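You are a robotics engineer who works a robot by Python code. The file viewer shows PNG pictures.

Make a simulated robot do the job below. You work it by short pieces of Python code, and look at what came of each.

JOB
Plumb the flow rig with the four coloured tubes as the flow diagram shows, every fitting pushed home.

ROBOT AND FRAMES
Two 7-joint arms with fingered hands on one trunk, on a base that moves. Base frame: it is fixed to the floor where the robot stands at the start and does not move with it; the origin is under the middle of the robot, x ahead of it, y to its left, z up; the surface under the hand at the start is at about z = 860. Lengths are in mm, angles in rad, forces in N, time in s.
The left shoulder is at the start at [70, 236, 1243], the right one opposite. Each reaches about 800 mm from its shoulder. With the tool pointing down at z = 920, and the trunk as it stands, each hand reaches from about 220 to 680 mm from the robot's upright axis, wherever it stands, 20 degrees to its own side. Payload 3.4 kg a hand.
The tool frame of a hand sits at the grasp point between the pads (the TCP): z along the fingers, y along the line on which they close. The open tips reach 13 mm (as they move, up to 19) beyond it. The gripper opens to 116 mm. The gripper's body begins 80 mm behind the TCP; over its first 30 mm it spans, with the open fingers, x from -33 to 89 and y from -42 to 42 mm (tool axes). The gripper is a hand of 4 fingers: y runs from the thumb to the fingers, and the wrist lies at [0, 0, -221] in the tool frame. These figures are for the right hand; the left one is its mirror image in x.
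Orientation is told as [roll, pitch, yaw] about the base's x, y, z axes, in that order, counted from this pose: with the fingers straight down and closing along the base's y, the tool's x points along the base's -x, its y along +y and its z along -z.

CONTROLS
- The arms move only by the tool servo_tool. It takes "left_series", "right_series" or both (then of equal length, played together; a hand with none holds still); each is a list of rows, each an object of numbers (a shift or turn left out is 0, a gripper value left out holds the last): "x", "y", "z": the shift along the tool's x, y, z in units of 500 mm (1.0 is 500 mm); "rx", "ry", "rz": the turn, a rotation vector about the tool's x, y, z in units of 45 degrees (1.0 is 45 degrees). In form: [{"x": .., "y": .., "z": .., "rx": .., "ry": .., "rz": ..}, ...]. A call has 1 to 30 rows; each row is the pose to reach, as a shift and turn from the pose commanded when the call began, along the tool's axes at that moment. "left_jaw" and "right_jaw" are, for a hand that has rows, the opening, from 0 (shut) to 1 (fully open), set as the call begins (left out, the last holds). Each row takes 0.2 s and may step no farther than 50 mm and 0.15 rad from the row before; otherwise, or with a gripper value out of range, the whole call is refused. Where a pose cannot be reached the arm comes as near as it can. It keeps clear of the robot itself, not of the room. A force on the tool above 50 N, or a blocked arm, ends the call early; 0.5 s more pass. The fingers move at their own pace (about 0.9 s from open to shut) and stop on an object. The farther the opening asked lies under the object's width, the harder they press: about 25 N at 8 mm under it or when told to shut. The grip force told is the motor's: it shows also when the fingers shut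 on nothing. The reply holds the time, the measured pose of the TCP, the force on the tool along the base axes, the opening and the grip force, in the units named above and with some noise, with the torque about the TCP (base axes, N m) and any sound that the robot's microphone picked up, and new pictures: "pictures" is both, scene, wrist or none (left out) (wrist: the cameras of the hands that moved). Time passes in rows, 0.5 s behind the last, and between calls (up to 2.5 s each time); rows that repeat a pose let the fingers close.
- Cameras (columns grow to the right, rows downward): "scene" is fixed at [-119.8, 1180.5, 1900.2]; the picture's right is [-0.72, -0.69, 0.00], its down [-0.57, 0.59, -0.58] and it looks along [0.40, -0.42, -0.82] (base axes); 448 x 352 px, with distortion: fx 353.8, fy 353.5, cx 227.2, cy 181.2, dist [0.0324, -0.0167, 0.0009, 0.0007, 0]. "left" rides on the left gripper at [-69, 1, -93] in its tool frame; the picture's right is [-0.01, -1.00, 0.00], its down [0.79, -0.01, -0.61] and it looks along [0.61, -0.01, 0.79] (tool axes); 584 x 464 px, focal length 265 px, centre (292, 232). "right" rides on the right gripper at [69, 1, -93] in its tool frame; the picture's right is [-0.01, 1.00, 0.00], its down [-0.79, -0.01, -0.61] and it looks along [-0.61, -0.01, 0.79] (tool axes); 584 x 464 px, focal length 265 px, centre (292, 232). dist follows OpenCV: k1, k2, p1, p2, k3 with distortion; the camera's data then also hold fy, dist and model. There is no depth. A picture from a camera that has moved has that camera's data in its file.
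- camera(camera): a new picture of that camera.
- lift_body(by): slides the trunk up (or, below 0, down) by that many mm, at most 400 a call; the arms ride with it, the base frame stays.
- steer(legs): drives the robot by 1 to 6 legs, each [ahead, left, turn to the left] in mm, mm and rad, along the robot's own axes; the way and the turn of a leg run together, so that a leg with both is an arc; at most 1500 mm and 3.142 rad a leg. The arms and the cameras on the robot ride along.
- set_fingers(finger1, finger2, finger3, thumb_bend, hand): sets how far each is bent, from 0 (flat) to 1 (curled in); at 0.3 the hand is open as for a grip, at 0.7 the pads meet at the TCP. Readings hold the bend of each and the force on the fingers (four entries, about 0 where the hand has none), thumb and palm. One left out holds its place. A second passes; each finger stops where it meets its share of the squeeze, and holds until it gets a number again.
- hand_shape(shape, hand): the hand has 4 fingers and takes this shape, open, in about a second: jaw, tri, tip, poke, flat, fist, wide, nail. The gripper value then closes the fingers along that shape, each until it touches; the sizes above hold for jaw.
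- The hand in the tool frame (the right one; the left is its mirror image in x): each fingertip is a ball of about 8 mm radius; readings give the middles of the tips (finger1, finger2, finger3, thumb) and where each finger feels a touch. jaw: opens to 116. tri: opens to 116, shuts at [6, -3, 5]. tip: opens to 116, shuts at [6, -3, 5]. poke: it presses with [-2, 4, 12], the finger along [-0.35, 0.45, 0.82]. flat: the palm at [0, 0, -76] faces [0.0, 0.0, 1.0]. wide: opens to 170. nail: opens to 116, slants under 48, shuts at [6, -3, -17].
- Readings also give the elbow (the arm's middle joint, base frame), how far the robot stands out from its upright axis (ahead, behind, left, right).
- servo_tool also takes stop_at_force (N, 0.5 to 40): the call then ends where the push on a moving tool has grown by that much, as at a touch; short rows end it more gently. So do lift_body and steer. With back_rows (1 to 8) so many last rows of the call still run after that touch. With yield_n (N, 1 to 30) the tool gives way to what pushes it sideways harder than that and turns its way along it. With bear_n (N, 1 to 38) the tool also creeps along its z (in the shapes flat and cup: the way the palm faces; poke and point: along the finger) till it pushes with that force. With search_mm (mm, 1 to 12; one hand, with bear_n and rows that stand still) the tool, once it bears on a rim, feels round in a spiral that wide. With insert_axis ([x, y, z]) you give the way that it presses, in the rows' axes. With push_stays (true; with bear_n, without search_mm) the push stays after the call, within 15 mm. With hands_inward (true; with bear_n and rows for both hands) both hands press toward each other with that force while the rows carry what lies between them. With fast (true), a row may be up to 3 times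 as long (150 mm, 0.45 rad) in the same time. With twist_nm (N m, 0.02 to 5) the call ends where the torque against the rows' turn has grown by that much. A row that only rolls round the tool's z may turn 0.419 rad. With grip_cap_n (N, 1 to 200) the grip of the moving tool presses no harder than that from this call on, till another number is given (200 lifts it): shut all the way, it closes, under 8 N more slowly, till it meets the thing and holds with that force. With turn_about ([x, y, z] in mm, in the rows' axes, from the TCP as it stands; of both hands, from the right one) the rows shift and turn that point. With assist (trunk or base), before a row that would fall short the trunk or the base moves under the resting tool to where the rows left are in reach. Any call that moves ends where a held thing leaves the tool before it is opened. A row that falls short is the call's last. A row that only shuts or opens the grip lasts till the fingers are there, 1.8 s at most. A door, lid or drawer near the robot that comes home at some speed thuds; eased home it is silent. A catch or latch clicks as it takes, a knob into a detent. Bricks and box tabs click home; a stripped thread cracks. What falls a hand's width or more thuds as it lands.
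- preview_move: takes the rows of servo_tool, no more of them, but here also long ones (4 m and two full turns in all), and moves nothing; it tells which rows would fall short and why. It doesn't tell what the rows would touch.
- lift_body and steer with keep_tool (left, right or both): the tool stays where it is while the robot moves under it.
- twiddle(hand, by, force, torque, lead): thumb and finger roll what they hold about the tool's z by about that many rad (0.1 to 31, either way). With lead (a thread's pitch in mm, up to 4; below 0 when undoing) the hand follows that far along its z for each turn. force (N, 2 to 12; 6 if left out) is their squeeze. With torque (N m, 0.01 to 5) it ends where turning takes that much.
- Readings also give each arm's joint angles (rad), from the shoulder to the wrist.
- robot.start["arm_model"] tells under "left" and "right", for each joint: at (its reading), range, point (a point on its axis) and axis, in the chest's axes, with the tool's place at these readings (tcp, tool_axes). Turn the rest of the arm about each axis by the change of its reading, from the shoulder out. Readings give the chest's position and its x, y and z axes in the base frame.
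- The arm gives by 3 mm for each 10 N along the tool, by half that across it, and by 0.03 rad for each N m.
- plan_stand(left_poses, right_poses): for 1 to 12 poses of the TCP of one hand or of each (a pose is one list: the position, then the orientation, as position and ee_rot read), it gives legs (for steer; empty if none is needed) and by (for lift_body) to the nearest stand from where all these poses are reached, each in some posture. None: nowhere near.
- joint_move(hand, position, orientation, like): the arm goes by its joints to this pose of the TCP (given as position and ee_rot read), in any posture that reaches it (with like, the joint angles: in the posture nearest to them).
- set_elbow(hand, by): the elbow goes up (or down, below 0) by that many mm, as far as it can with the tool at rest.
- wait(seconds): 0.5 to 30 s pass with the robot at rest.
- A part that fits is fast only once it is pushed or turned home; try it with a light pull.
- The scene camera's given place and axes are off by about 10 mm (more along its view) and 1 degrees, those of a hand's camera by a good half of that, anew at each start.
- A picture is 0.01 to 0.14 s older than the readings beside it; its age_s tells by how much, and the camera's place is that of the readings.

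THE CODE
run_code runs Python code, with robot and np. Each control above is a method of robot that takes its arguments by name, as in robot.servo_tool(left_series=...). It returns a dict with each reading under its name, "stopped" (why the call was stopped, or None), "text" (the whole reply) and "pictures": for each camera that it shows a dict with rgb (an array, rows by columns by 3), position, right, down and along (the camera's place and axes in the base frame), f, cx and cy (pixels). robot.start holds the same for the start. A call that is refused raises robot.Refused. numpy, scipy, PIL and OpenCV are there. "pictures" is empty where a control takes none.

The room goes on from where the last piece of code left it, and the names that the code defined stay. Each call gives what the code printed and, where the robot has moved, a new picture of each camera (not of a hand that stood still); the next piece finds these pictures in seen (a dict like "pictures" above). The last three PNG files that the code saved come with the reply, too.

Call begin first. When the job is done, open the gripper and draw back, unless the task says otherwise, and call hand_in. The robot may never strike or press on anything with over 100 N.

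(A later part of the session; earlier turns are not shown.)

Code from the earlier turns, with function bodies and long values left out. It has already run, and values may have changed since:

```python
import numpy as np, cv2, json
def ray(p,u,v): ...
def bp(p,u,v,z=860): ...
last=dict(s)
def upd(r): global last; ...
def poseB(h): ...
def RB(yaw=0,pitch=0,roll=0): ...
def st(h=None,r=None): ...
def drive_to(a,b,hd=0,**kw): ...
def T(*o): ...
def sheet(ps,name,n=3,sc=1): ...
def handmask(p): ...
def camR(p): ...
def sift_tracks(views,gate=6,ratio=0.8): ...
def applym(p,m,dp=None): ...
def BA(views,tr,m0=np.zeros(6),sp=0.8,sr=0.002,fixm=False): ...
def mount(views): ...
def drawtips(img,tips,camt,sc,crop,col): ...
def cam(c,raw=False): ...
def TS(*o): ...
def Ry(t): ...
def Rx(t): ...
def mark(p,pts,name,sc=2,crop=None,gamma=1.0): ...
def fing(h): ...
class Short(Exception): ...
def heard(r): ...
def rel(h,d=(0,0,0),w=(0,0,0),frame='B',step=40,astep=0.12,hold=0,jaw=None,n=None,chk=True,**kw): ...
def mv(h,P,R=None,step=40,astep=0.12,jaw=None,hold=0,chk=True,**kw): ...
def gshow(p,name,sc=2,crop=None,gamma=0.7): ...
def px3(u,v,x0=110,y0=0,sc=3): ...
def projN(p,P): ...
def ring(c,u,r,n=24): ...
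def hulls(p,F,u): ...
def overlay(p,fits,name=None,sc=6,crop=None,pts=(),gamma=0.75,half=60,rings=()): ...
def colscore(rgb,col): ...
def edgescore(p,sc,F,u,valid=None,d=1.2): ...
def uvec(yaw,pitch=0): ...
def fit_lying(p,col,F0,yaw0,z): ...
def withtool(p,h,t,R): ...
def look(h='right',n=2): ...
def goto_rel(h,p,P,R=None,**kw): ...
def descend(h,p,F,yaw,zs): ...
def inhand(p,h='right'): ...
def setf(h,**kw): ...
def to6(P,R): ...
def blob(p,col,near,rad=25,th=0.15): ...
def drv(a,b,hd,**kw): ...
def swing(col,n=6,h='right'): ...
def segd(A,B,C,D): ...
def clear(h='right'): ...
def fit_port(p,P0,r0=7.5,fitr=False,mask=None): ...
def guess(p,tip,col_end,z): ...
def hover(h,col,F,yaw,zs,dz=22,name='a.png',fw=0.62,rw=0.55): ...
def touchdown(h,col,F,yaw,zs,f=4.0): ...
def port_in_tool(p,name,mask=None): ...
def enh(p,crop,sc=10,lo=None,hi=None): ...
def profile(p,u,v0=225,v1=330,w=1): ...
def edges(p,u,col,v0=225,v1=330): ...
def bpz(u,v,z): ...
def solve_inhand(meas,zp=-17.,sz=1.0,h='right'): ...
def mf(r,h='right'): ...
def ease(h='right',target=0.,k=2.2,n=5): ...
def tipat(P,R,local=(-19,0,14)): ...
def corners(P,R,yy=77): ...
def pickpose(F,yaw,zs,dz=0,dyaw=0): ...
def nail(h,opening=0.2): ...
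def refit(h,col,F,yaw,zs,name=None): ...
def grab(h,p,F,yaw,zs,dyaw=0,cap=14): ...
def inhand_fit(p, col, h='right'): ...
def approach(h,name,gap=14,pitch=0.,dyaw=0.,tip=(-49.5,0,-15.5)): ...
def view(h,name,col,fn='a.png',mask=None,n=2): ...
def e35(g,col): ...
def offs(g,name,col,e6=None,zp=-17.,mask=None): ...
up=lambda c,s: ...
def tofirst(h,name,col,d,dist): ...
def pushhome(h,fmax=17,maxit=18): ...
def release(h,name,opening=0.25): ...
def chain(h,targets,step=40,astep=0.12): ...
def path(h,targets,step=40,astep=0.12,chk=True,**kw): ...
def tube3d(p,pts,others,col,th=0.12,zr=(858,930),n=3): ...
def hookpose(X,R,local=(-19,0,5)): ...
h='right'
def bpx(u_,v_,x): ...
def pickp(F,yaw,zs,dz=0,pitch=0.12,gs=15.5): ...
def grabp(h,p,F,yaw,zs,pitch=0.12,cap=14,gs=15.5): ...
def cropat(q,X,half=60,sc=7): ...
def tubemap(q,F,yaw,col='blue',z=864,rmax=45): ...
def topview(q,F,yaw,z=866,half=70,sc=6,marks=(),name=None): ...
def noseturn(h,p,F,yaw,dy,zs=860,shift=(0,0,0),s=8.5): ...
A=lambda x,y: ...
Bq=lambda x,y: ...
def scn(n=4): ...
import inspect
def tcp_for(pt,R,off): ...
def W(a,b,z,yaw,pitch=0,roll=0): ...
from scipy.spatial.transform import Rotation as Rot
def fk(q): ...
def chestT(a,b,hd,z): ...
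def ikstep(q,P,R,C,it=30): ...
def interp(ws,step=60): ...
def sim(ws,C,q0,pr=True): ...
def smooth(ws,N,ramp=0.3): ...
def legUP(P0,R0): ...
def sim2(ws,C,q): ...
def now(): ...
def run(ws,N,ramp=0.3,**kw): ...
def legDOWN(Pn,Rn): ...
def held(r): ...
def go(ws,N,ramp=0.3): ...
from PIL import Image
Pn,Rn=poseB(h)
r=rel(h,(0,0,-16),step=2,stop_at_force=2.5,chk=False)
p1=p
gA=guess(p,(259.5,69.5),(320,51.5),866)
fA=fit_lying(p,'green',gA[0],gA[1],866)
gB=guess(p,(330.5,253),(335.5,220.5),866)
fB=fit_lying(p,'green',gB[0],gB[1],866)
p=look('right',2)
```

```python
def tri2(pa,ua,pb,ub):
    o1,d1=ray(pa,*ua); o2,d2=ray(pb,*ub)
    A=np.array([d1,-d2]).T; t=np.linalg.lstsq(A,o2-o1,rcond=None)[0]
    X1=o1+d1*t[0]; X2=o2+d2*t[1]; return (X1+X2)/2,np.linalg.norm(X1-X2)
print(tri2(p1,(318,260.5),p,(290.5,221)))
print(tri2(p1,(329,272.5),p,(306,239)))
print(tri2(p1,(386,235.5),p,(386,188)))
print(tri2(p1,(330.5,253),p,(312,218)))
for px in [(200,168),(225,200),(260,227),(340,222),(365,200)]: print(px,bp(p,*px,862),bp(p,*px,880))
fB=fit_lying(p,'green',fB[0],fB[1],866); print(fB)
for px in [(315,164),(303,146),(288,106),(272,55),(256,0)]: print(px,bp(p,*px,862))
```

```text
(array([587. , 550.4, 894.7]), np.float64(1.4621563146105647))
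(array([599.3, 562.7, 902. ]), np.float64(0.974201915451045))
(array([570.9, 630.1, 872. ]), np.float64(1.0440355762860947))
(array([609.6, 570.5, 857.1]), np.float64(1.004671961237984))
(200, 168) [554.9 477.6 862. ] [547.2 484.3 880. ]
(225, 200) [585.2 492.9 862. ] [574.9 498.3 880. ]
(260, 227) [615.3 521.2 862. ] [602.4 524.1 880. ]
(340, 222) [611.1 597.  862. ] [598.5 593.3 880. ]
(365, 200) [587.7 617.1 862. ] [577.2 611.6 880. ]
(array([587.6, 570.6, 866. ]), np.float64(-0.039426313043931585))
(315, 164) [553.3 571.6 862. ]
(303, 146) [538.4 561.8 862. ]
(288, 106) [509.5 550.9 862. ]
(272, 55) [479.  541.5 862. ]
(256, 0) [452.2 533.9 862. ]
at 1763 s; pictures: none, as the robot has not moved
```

```python
FB,yB=fB
upd(robot.hand_shape(shape='jaw',hand=h))
n=np.array([np.cos(yB),np.sin(yB),0]); R=RB(yB,0.15,0)
ball=FB-20*n; ball[2]=870.2
P=tcp_for(ball,R,(-19,0,5)); print(P)
mv(h,P+np.array([-8,0,60]),R,step=20,jaw=0.2,hold=4)
mv(h,P+np.array([-3,0,20]),R,step=8); st(h); clear(h)
p=look('right',2); gshow(p,'r.png',sc=2)
fB=fit_lying(p,'green',FB,yB,866); print(fB)
```

```text
[549.6 572.1 878. ]
right B [543.6 571.8 897.3] rpy [-0.1  8.7 -2.2] F [0.  0.4 0.6] w 21.5 g 0.0 elb [ 309.5  465.9 1220.5] q [0.661, 0.407, -0.703, 0.862, 0.791, -1.431, -1.103]
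base [ -9.9 727.3] 0.236 chest z 1411.6 t 1766.9 stopped None
card clearance upper/fore/hand/cam [247, 151, 187, 164] reach 549
(array([585.6, 570.2, 866. ]), np.float64(-0.03681502427355704))
at 1767 s; pictures: scene, right, r.png
```

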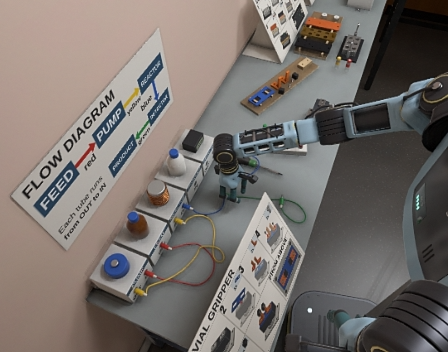

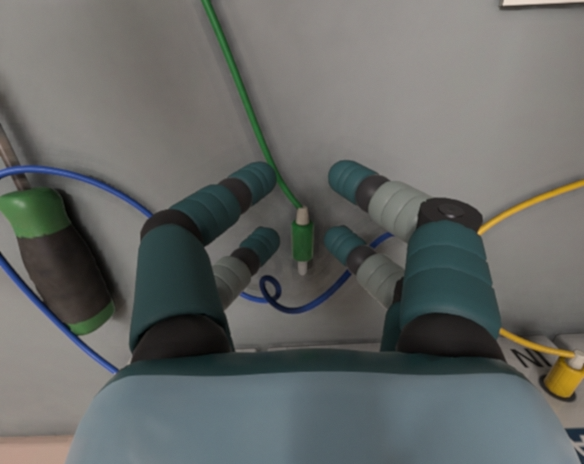

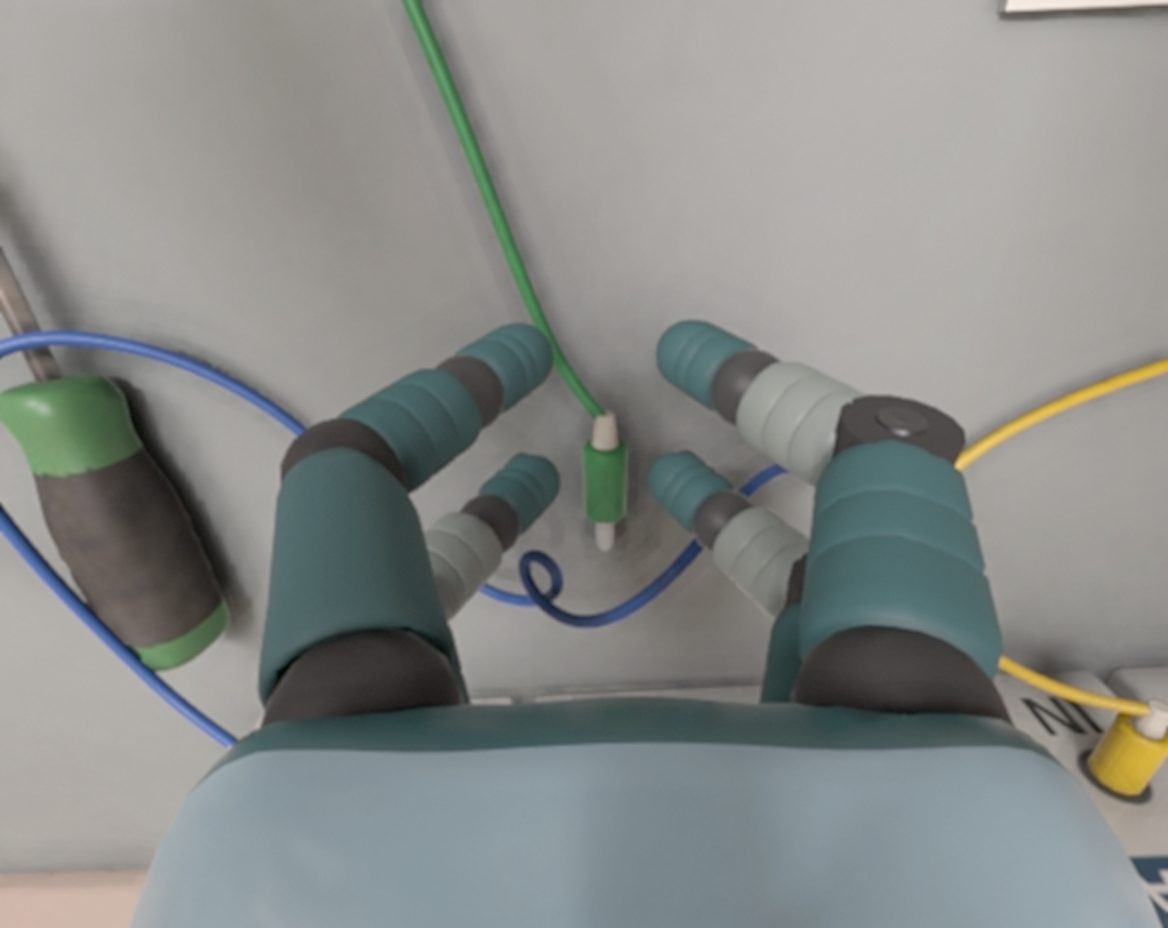

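```python
FB,yB=fB
n=np.array([np.cos(yB),np.sin(yB),0]); R=RB(yB,0.15,0)
ball=FB-17*n; ball[2]=869.8
P=tcp_for(ball,R,(-19,0,5))
mv(h,P,R,step=4,stop_at_force=4,chk=False); st(h); fing(h)
rel(h,(0,0,0),jaw=0.0,hold=3,grip_cap_n=4); fing(h)
rel(h,(-35,6,0.5),step=4,stop_at_force=6,chk=False); st(h); fing(h)
p=look('right',1); gshow(p,'r.png',sc=2)
```

```text
right B [552.2 572.6 876.7] rpy [-0.1  8.7 -2.2] F [0.4 0.4 0.4] w 21.5 g 0.0 elb [ 316.5  489.9 1224.7] q [0.724, 0.326, -0.714, 0.648, 0.78, -1.342, -1.183]
base [ -9.9 727.3] 0.236 chest z 1411.6 t 1768.7 stopped None
tips [[19.4, 20.4, 4.8], [-19.4, 20.0, 5.2], [-19.0, -20.4, 5.5], [18.6, -18.7, 4.9]] ff [0.0, 0.1, 0.3, 0.0, 0.0, 0.0] bend [0.62, 0.62, 0.62, 0.63] T [0.01, -0.05, 0.0]
tips [[18.9, 7.8, 6.0], [-18.6, 13.9, 3.9], [-19.2, -12.3, 5.2], [19.0, -4.0, 6.7]] ff [0.1, 4.2, 4.3, 0.0, 0.0, 0.0] bend [0.7, 0.67, 0.67, 0.7] T [-0.01, -0.02, -0.01]
right B [516.9 578.4 879.5] rpy [-0.2  8.7 -2.2] F [ 0.1 -0.5  0.6] w 0.0 g 4.4 elb [ 290.2  453.7 1205.6] q [0.564, 0.431, -0.707, 0.977, 0.773, -1.412, -1.04]
base [ -9.9 727.3] 0.236 chest z 1411.6 t 1772.7 stopped None
tips [[18.9, 7.8, 6.0], [-18.6, 13.9, 3.9], [-19.2, -12.3, 5.2], [19.0, -4.0, 6.7]] ff [0.0, 4.0, 4.0, 0.0, 0.1, 0.1] bend [0.7, 0.67, 0.67, 0.7] T [-0.0, -0.01, -0.02]
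at 1773 s; pictures: scene, right, r.png
```

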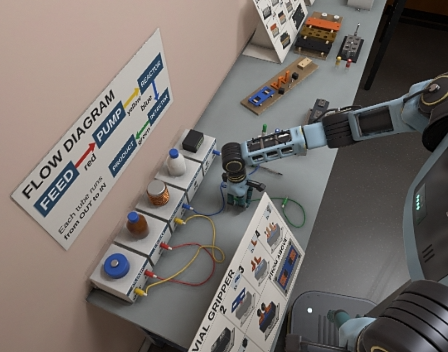

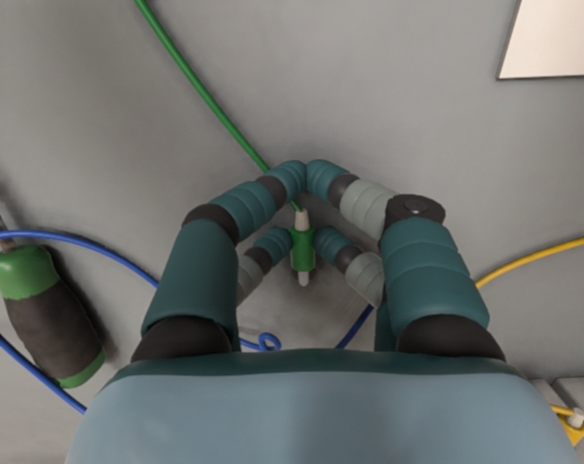

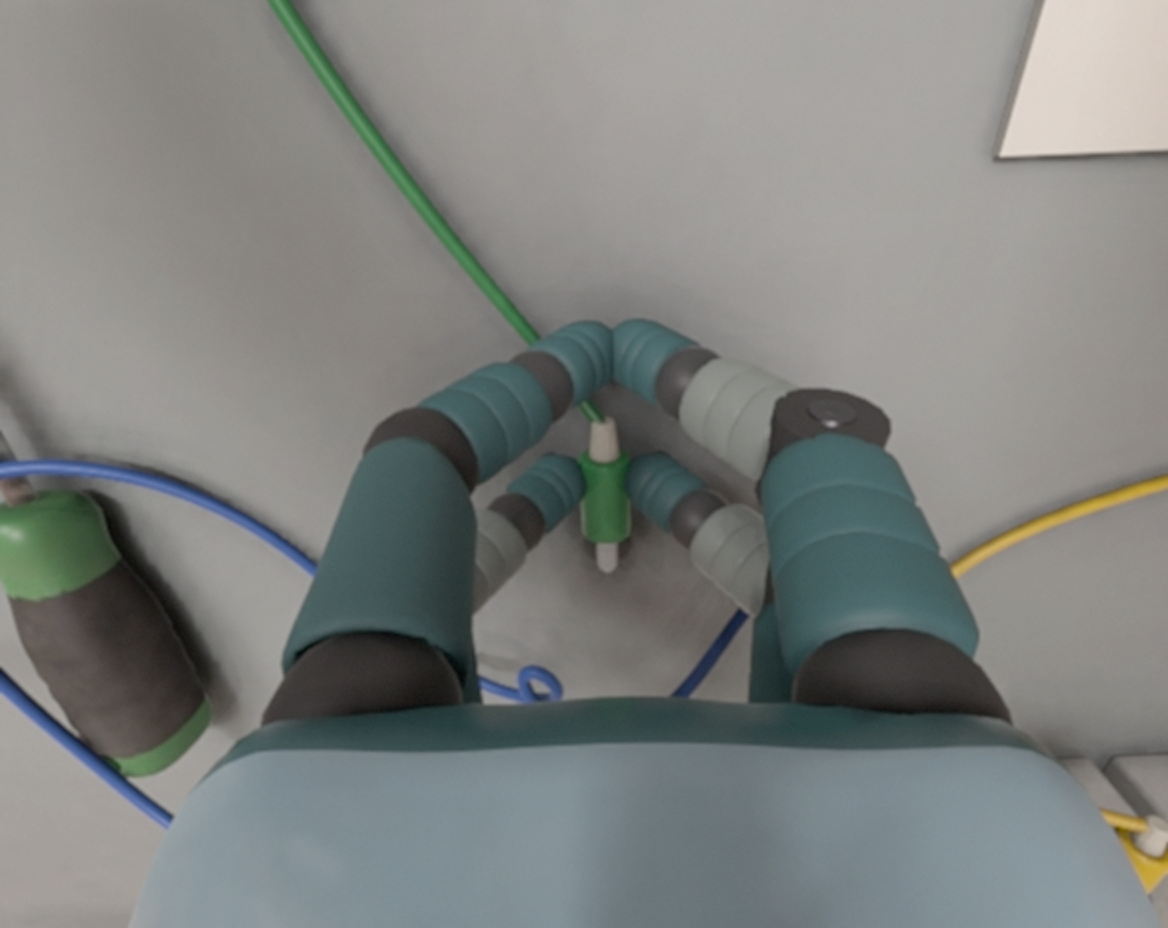

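```python
Pn,Rn=poseB(h)
col=Pn+Rn@np.array([1.0,0,8]); print(col)
ws=[]
for k in range(1,9):
    Rz=Rot.from_rotvec([0,0,np.radians(-47)*k/8]).as_matrix()
    ws.append((col+Rz@(Pn-col)+np.array([0,-16,-1.0])*k/8,Rz@Rn))
path(h,ws,step=10,astep=0.12); st(h); fing(h); clear(h)
rel(h,(0,0,0),jaw=0.22,hold=3)
rel(h,(0,0,60),step=10); st(h); clear(h)
p=look('right',2); gshow(p,'r.png',sc=2)
```

```text
[514.7 578.5 871.7]
Traceback (most recent call last):
  File "code100", line 3, in path
    rows=rows_for(h,targets,step,astep); assert len(rows)<=30,len(rows)
  File "code4", line 23, in rows_for
    p0,R0=start if start is not None else poseB(h)
                                          ~~~~~^^^
  File "code4", line 13, in poseB
    p,R=pose(h); return toB(p),Rz(-TH)@R
                        ~~~^^^
  File "code3", line 5, in toB
    def toB(P): return Rz(-TH)@np.array(P,float)
                       ~~^^^^^
TypeError: 'numpy.ndarray' object is not callable
at 1773 s; pictures: none, as the robot has not moved
```

```python
def Rz(t):
    c_,s_=np.cos(t),np.sin(t); return np.array([[c_,-s_,0],[s_,c_,0],[0,0,1.]])
mine={'n','s','r','p','R','P','W','C','run','go','over','down','col','ball','q','d','now','held','sim','fk','smooth','interp','ws','k','X','z','ok','out','im','f','pts','axs','e','p1','AM','Rot','d2r','pA','zb','qn','px','nm'}
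import types
for nm_,fn in list(globals().items()):
    if isinstance(fn,types.FunctionType):
        import dis
        g_={i.argval for i in dis.get_instructions(fn) if i.opname=='LOAD_GLOBAL'}
        if g_&mine and int(fn.__code__.co_filename.replace('code','') or 0)<199: print(nm_,fn.__code__.co_filename,g_&mine)
print(poseB(h)[0])
```

```text
e2R code4 {'Rot'}
R2e code4 {'Rot'}
RB code4 {'Rot'}
rows_for code4 {'Rot'}
mv code26 {'Rot'}
applym code13 {'Rot'}
mount code14 {'Rot'}
TS code18 {'W'}
Ry code19 {'Rot'}
Rx code19 {'Rot'}
look code32 {'Rot'}
goto_rel code32 {'Rot'}
[516.9 578.4 879.5]
at 1773 s; pictures: none, as the robot has not moved
```

```python
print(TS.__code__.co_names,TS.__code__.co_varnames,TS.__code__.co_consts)
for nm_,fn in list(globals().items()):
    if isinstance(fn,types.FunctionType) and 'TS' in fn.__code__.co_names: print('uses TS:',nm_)
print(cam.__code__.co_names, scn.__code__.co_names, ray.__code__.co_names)
path(h,ws,step=10,astep=0.12); st(h); fing(h); clear(h)
rel(h,(0,0,0),jaw=0.22,hold=3)
rel(h,(0,0,60),step=10); st(h); clear(h)
p=look('right',2); gshow(p,'r.png',sc=2)
```

```text
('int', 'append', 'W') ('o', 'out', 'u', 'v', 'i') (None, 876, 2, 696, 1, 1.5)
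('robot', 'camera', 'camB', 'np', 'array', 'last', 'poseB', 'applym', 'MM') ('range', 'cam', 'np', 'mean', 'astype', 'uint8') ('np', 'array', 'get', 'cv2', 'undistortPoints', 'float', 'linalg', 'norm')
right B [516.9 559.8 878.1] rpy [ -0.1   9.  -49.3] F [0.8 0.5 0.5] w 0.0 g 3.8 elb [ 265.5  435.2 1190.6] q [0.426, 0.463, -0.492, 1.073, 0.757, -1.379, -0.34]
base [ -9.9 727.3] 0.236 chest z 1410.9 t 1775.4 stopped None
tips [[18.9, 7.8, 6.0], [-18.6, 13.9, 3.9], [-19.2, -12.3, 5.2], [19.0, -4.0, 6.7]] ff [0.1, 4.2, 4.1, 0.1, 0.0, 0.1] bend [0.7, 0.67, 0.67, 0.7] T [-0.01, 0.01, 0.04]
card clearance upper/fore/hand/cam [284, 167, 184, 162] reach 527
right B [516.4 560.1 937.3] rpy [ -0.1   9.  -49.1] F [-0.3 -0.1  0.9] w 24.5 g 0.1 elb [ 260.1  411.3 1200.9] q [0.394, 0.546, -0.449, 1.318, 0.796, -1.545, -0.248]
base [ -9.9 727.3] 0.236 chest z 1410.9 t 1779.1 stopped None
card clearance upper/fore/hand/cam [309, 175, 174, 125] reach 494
at 1779 s; pictures: scene, right, r.png
```

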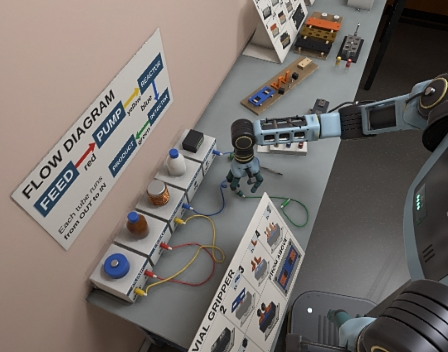

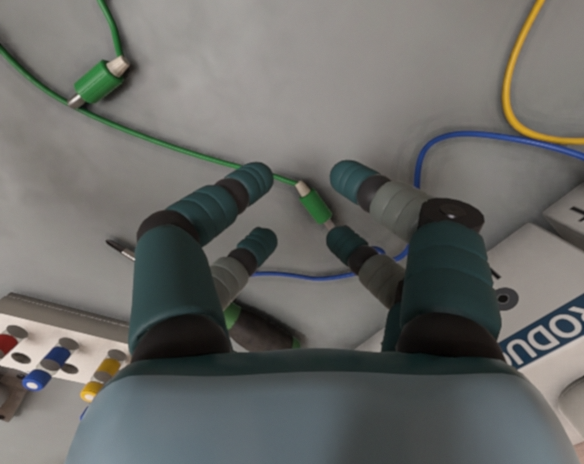

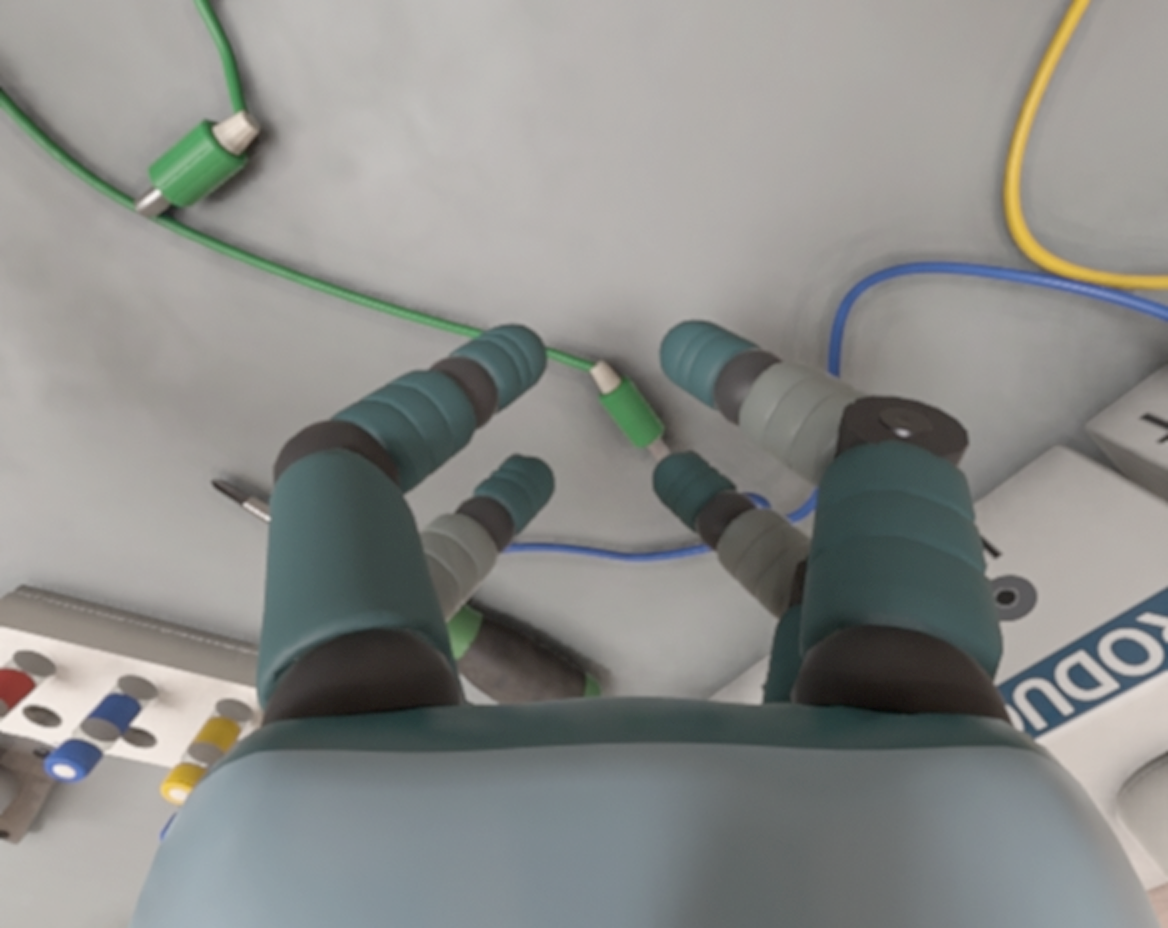

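```python
gB=guess(p,(334,229),(299,183),866); fB=fit_lying(p,'green',gB[0],gB[1],866); print(gB,fB,np.degrees(fB[1]))
gA=guess(p,(68.5,104.5),(127,61.5),866); fA=fit_lying(p,'green',gA[0],gA[1],866); print(gA,fA,np.degrees(fA[1]))
for px in [(297,184),(275,176),(240,166),(160,143),(80,109),(0,46)]: print('B',px,bp(p,*px,863))
for px in [(121,56),(117,35),(101,0)]: print('A',px,bp(p,*px,863))
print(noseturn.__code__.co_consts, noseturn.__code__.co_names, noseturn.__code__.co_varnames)
```

```text
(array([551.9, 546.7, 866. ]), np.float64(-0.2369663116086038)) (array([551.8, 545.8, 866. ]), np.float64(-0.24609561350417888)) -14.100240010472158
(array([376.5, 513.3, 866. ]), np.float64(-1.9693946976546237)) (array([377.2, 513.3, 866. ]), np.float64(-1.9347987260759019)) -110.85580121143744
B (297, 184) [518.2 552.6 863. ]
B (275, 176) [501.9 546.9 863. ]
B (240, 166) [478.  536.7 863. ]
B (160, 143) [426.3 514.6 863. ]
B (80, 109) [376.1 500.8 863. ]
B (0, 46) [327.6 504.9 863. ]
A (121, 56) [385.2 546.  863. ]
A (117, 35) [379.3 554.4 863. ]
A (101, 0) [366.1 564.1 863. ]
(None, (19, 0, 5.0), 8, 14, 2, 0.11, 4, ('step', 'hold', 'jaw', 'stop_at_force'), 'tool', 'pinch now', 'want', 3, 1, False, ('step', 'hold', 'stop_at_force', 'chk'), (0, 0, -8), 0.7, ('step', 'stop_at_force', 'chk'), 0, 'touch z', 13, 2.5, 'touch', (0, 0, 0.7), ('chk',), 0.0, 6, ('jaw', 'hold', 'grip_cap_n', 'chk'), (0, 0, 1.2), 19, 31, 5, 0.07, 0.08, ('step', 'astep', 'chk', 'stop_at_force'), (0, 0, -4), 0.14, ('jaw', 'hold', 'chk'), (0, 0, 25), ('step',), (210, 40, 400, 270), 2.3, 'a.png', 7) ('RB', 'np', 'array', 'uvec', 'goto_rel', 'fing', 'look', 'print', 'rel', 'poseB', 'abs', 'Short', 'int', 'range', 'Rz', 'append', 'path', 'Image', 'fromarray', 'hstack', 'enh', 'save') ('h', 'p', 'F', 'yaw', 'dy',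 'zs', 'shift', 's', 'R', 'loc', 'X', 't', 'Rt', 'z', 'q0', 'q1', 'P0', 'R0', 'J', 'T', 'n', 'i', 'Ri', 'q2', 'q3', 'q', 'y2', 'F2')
at 1779 s; pictures: none, as the robot has not moved
```

```python
FB,yB=fB
mv(h,np.array([430,560,1010.]),RB(np.radians(-14),0,0),step=30); st(h); clear(h)
r=drv(97,650,0.2,stop_at_force=20); st(h); clear(h)
nail(h,0.19)
P0,R0=pickp(FB,yB,860,55,0.15)
mv(h,P0+[0,0,40],R0,step=25); mv(h,P0,R0,step=15); st(h); clear(h)
p,FB,yB=refit(h,'green',FB,yB,860)
P0,R0=pickp(FB,yB,860,20,0.15)
mv(h,P0,R0,step=8); st(h)
p,FB,yB=refit(h,'green',FB,yB,860,'t.png')
gshow(p,'r.png',sc=2)
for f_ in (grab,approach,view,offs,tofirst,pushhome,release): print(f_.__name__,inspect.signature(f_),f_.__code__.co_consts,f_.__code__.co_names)
```

```text
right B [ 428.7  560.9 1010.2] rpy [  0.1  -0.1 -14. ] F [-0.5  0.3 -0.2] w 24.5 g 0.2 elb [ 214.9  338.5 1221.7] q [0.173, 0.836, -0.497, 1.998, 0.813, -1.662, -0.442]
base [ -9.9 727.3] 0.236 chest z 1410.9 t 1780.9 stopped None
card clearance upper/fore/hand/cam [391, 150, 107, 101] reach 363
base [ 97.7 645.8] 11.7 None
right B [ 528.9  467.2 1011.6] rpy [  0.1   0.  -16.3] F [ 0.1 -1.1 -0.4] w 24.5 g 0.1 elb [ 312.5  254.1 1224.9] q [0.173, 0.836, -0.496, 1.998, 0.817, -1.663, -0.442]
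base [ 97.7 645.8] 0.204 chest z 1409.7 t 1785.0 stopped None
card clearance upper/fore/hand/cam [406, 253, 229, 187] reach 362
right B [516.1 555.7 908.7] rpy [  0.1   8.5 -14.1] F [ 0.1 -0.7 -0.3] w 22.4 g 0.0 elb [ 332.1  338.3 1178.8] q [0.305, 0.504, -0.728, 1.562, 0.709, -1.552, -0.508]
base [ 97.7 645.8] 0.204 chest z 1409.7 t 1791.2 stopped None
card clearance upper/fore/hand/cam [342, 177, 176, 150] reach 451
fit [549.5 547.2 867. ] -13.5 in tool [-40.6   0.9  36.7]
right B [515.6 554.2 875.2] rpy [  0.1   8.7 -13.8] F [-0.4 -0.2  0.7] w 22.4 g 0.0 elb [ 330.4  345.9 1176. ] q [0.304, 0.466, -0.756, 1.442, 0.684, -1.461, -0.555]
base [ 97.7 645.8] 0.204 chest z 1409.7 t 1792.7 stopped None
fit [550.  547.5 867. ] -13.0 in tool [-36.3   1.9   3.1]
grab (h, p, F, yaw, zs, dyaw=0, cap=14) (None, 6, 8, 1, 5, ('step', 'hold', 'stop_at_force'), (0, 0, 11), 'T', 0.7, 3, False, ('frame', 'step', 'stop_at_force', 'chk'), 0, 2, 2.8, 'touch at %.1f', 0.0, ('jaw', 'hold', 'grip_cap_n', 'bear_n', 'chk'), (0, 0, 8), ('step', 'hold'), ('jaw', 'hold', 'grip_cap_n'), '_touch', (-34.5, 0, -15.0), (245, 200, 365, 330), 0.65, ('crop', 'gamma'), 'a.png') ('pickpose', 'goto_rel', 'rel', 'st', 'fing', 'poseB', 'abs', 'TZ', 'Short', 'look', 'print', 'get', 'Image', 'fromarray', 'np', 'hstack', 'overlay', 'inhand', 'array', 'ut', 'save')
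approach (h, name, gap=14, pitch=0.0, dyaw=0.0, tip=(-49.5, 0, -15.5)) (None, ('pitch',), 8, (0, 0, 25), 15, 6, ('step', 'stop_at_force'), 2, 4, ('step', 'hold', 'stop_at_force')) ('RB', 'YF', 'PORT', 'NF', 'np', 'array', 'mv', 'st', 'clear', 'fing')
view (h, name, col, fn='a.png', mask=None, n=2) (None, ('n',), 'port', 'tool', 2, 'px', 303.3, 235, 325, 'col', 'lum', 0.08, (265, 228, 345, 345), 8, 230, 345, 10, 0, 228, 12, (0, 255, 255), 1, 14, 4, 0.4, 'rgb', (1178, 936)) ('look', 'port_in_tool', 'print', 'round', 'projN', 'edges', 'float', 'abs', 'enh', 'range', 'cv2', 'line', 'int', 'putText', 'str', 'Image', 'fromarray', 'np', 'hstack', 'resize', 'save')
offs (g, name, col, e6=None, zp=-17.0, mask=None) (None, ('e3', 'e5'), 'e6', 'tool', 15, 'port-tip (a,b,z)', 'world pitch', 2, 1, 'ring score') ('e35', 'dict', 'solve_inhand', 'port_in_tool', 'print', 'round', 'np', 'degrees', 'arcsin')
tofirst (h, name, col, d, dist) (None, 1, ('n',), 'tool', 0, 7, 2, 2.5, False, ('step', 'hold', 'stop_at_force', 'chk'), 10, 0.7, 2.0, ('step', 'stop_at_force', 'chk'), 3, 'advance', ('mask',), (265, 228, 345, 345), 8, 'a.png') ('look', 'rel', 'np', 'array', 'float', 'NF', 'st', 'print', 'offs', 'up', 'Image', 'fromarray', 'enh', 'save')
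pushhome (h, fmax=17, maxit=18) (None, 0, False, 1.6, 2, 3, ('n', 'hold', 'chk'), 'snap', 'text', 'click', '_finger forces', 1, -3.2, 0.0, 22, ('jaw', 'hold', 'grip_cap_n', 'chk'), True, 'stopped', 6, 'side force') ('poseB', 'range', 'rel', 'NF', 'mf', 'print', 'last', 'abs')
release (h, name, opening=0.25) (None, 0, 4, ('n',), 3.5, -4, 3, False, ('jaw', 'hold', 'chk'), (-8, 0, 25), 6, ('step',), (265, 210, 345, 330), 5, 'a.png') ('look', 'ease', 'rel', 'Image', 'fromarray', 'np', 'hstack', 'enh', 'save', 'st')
at 1793 s; pictures: scene, right, left, t.png, r.png
```

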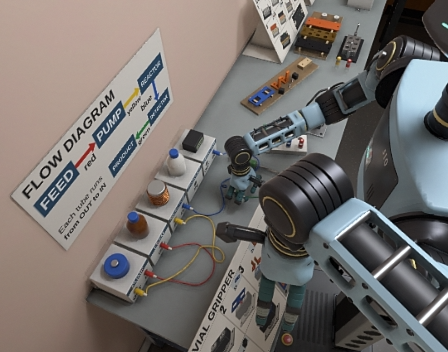

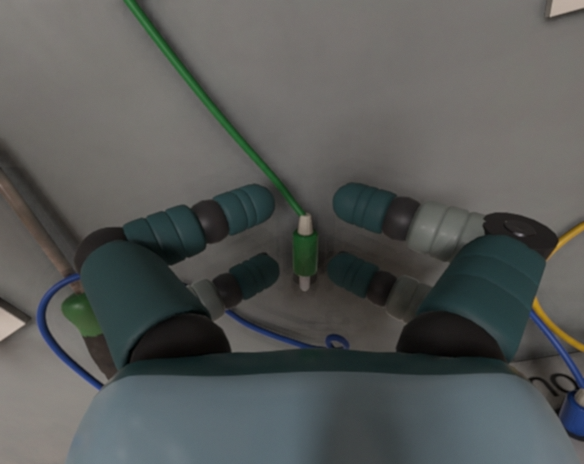

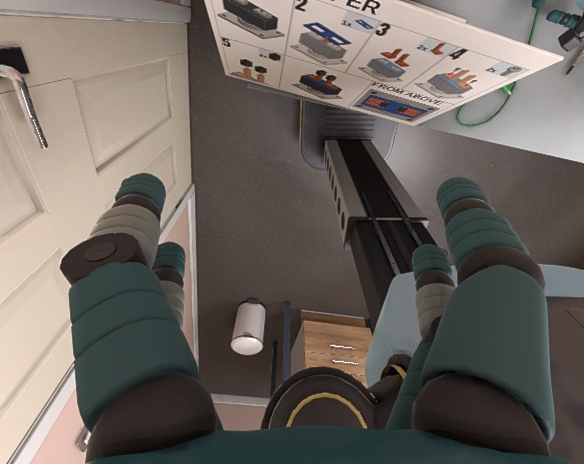

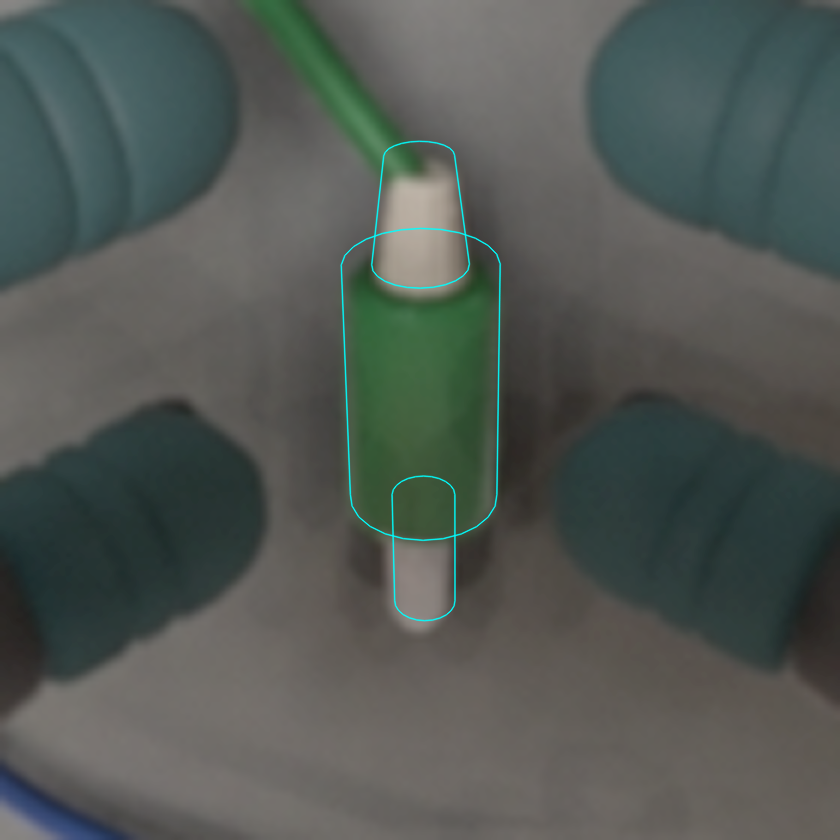

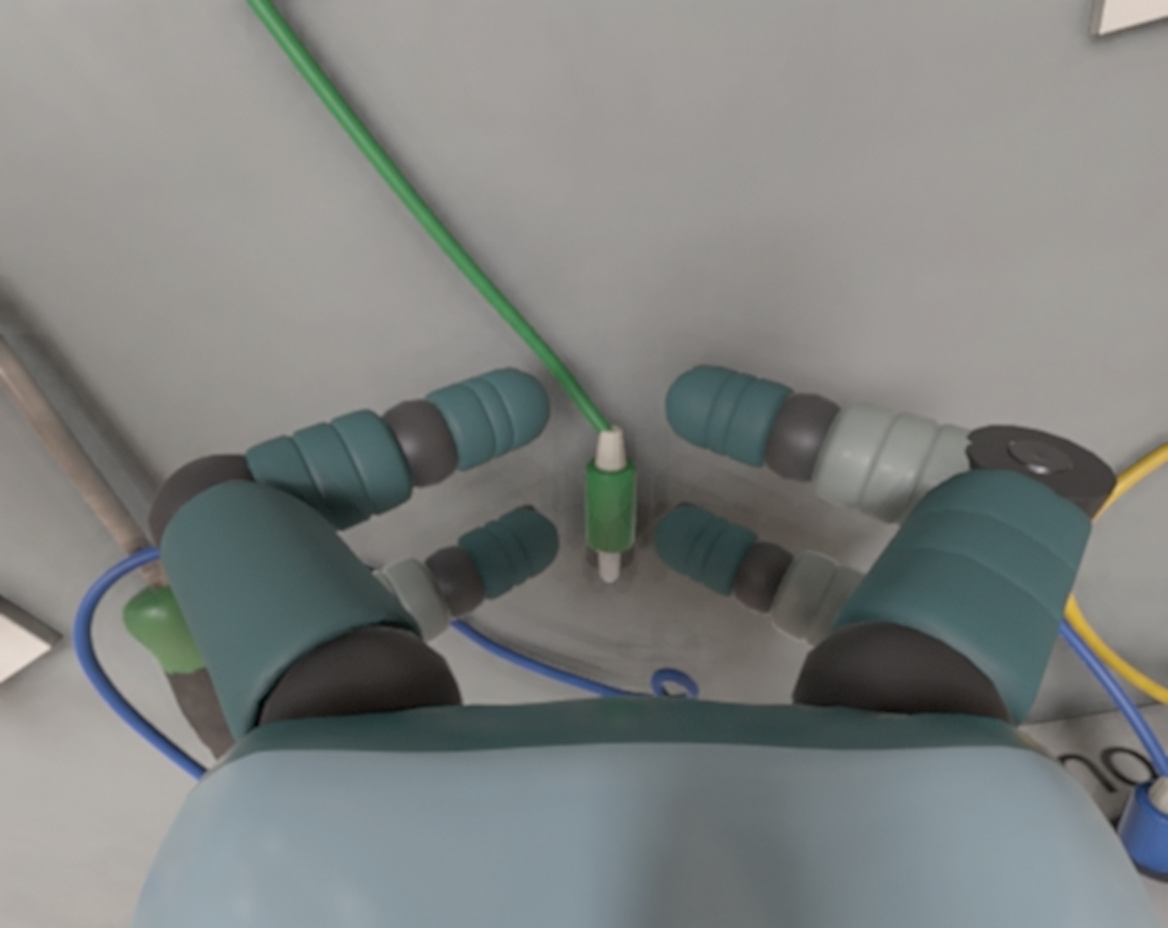

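```python
FB=FB+1.0*np.array([np.cos(yB),np.sin(yB),0])
out=grabp(h,p,FB,yB,860,pitch=0.15,cap=7)
Pn,Rn=poseB(h)
col=Pn+Rn@np.array([1.0,0,-13]); print(col)
ws=[]
for k in range(1,11):
    Q=Rz(np.radians(-65)*k/10)
    ws.append((col+Q@(Pn-col)+np.array([-4,6,0])*k/10,Q@Rn))
path(h,ws,step=10,astep=0.14); st(h); fing(h); clear(h)
rel(h,(0,0,-12),step=1.0,stop_at_force=2.5,chk=False); st(h); fing(h)
p=look('right',1); gshow(p,'r.png',sc=2)
```

```text
STOPPED stopped in row 12 (right hand): the force on the tool changed by as much as was asked; the commanded pose now lies on the row's line, as far along as the tool got
right B [516.2 556.6 855.5] rpy [  0.2   8.1 -12.7] F [-0.5  0.2  1.5] w 21.9 g 0.1 elb [ 330.2  353.8 1169.9] q [0.309, 0.435, -0.777, 1.361, 0.665, -1.4, -0.59]
base [ 97.7 645.8] 0.204 chest z 1409.7 t 1796.7 stopped stopped in row 12 (right hand): the force on the tool changed by as much as was asked; the commanded pose now lies on the row's line, as far along as the tool got
tips [[18.1, 19.0, -17.6], [-18.9, 18.8, -16.9], [-18.9, -18.6, -17.1], [19.1, -19.6, -17.6]] ff [0.0, 0.2, 1.2, 0.1, 0.1, 0.0] bend [0.67, 0.68, 0.67, 0.48] T [-0.0, -0.03, -0.03]
touch err 0.5
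tips [[18.7, 6.8, -18.3], [-18.3, 13.2, -18.1], [-19.8, -11.6, -17.9], [18.9, -5.7, -18.7]] ff [0.1, 6.5, 6.1, 0.1, 0.0, 0.0] bend [0.76, 0.72, 0.73, 0.55] T [-0.01, -0.09, 0.0]
tips [[19.5, 6.0, -19.0], [-18.2, 11.2, -17.6], [-19.8, -11.6, -17.9], [19.3, -6.5, -19.3]] ff [0.0, 7.4, 7.8, 0.1, 0.0, 0.0] bend [0.76, 0.73, 0.73, 0.55] T [-0.01, -0.09, 0.03]
tips [[19.5, 6.0, -19.0], [-18.2, 11.2, -17.6], [-19.8, -11.6, -17.9], [19.3, -6.5, -19.3]] ff [0.0, 5.8, 5.9, 0.0, 0.0, 0.0] bend [0.76, 0.73, 0.73, 0.55] T [0.01, 0.05, 0.01]
[None, [-18.8, 7.0, -16.0], [-19.2, -7.3, -17.0], None]
[515.6 555.3 875.1]
right B [511.5 563.1 862. ] rpy [ -0.2   8.7 -77.6] F [ 0.4  0.7 -1.2] w 1.9 g 6.7 elb [ 272.1  361.2 1152.4] q [0.077, 0.347, -0.489, 1.511, 0.489, -1.367, 0.398]
base [ 97.7 645.8] 0.204 chest z 1409.7 t 1804.1 stopped None
tips [[19.5, 6.0, -19.0], [-18.2, 11.2, -17.6], [-19.8, -11.6, -17.9], [19.3, -6.5, -19.3]] ff [0.0, 5.7, 6.0, 0.0, 0.0, 0.0] bend [0.76, 0.73, 0.73, 0.55] T [0.0, 0.0, -0.01]
card clearance upper/fore/hand/cam [338, 176, 177, 167] reach 459
STOPPED stopped in row 11 (right hand): the force on the tool changed by as much as was asked; the commanded pose now lies on the row's line, as far along as the tool got
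right B [511.1 563.8 855. ] rpy [ -0.1   8.7 -77.6] F [0.4 0.  1.2] w 2.2 g 6.7 elb [ 274.2  359.3 1151.2] q [0.079, 0.34, -0.492, 1.487, 0.482, -1.346, 0.393]
base [ 97.7 645.8] 0.204 chest z 1409.7 t 1806.8 stopped stopped in row 11 (right hand): the force on the tool changed by as much as was asked; the commanded pose now lies on the row's line, as far along as the tool got
tips [[19.5, 6.0, -19.0], [-18.2, 11.2, -17.6], [-19.2, -13.3, -18.0], [19.3, -6.5, -19.3]] ff [0.0, 7.1, 7.2, 0.0, 0.0, 0.0] bend [0.76, 0.73, 0.73, 0.55] T [-0.03, -0.01, -0.01]
at 1807 s; pictures: scene, right, a.png, r.png
```

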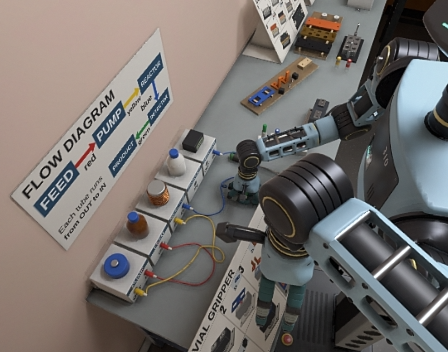

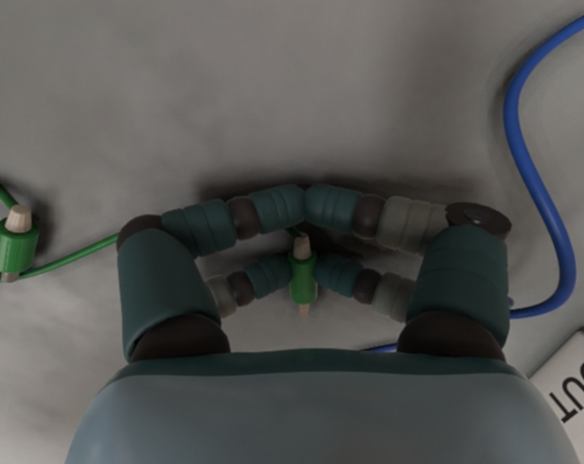

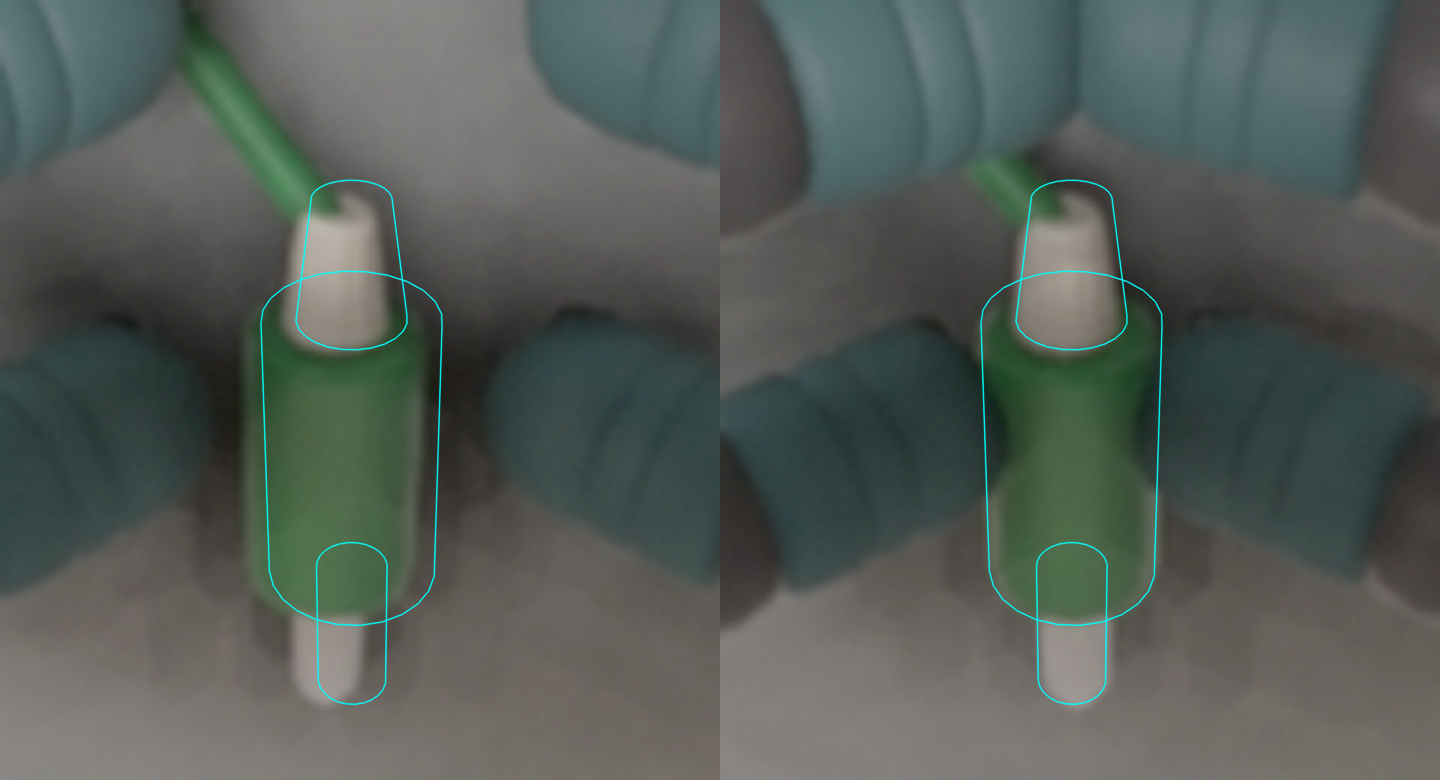

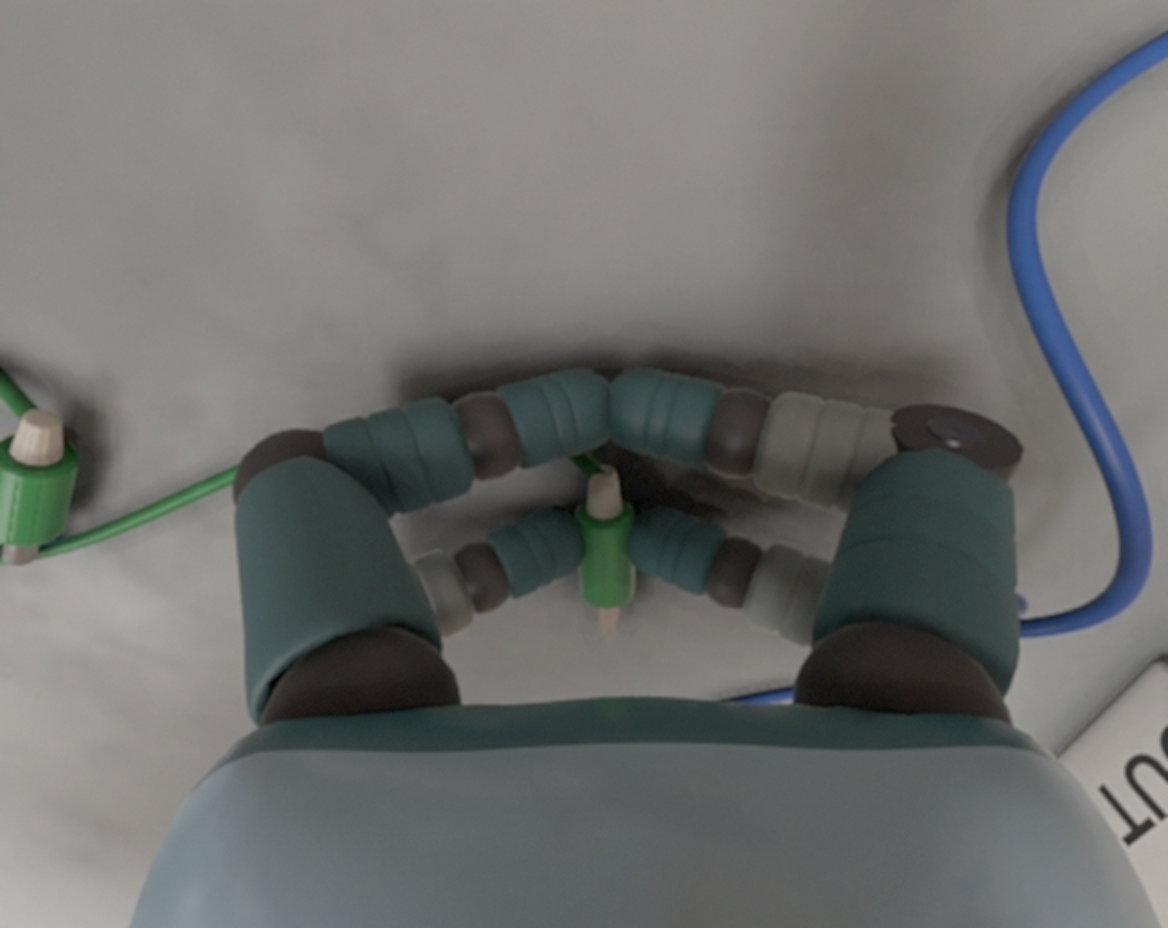

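```python
rel(h,(0,0,5),step=3)
Pn,Rn=poseB(h)
col=Pn+Rn@np.array([1.0,0,-13])
ws=[]
for k in range(1,7):
    Q=Rz(np.radians(-40)*k/6)
    ws.append((col+Q@(Pn-col)+np.array([4,-6,0])*k/6,Q@Rn))
path(h,ws,step=10,astep=0.14); st(h); fing(h); clear(h)
rel(h,(0,0,-9),step=1.0,stop_at_force=2.5,chk=False); st(h); fing(h)
p0_=look('right',1)
rel(h,(0,0,0.5),jaw=0.135,hold=4,chk=False); st(h); fing(h)
p=look('right',2)
Image.fromarray(np.hstack([enh(p0_,(170,150,440,340),3),enh(p,(170,150,440,340),3)])).save('r.png')
```

```text
right B [517.2 556.8 859.2] rpy [   0.     8.3 -117.6] F [ 0.1  0.7 -1.1] w 1.5 g 7.3 elb [ 237.8  385.  1142.4] q [-0.047, 0.216, -0.323, 1.573, 0.271, -1.337, 0.988]
base [ 97.7 645.8] 0.204 chest z 1409.7 t 1809.3 stopped None
tips [[19.5, 6.0, -19.0], [-18.2, 11.2, -17.6], [-19.2, -13.3, -18.0], [19.3, -6.5, -19.3]] ff [0.0, 5.6, 5.7, 0.0, 0.1, 0.0] bend [0.76, 0.73, 0.72, 0.55] T [0.01, 0.02, 0.03]
card clearance upper/fore/hand/cam [334, 168, 169, 169] reach 450
STOPPED stopped in row 9 (right hand): the force on the tool changed by as much as was asked; the commanded pose now lies on the row's line, as far along as the tool got
right B [517.2 557.4 853.8] rpy [   0.1    8.1 -117.6] F [-1.  -1.4  0.7] w 1.5 g 7.4 elb [ 237.8  386.2 1142. ] q [-0.042, 0.211, -0.328, 1.552, 0.264, -1.323, 0.988]
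base [ 97.7 645.8] 0.204 chest z 1409.7 t 1811.5 stopped stopped in row 9 (right hand): the force on the tool changed by as much as was asked; the commanded pose now lies on the row's line, as far along as the tool got
tips [[19.5, 6.0, -19.0], [-18.2, 11.2, -17.6], [-19.5, -11.9, -18.6], [19.3, -6.5, -19.3]] ff [0.0, 7.1, 7.0, 0.0, 0.0, 0.1] bend [0.76, 0.73, 0.73, 0.55] T [-0.02, 0.02, -0.01]
right B [517.  558.8 855. ] rpy [   0.1    8.1 -117.6] F [-0.6 -0.4  0.7] w 16.2 g 0.0 elb [ 237.8  386.2 1142. ] q [-0.044, 0.211, -0.328, 1.555, 0.265, -1.325, 0.988]
base [ 97.7 645.8] 0.204 chest z 1409.7 t 1813.3 stopped None
tips [[18.9, 16.6, -17.7], [-19.9, 15.9, -16.5], [-18.9, -15.4, -16.7], [19.2, -16.2, -16.9]] ff [0.0, 0.1, 0.1, 0.0, 0.0, 0.0] bend [0.71, 0.7, 0.7, 0.48] T [0.02, 0.02, 0.0]
at 1813 s; pictures: scene, right, r.png
```

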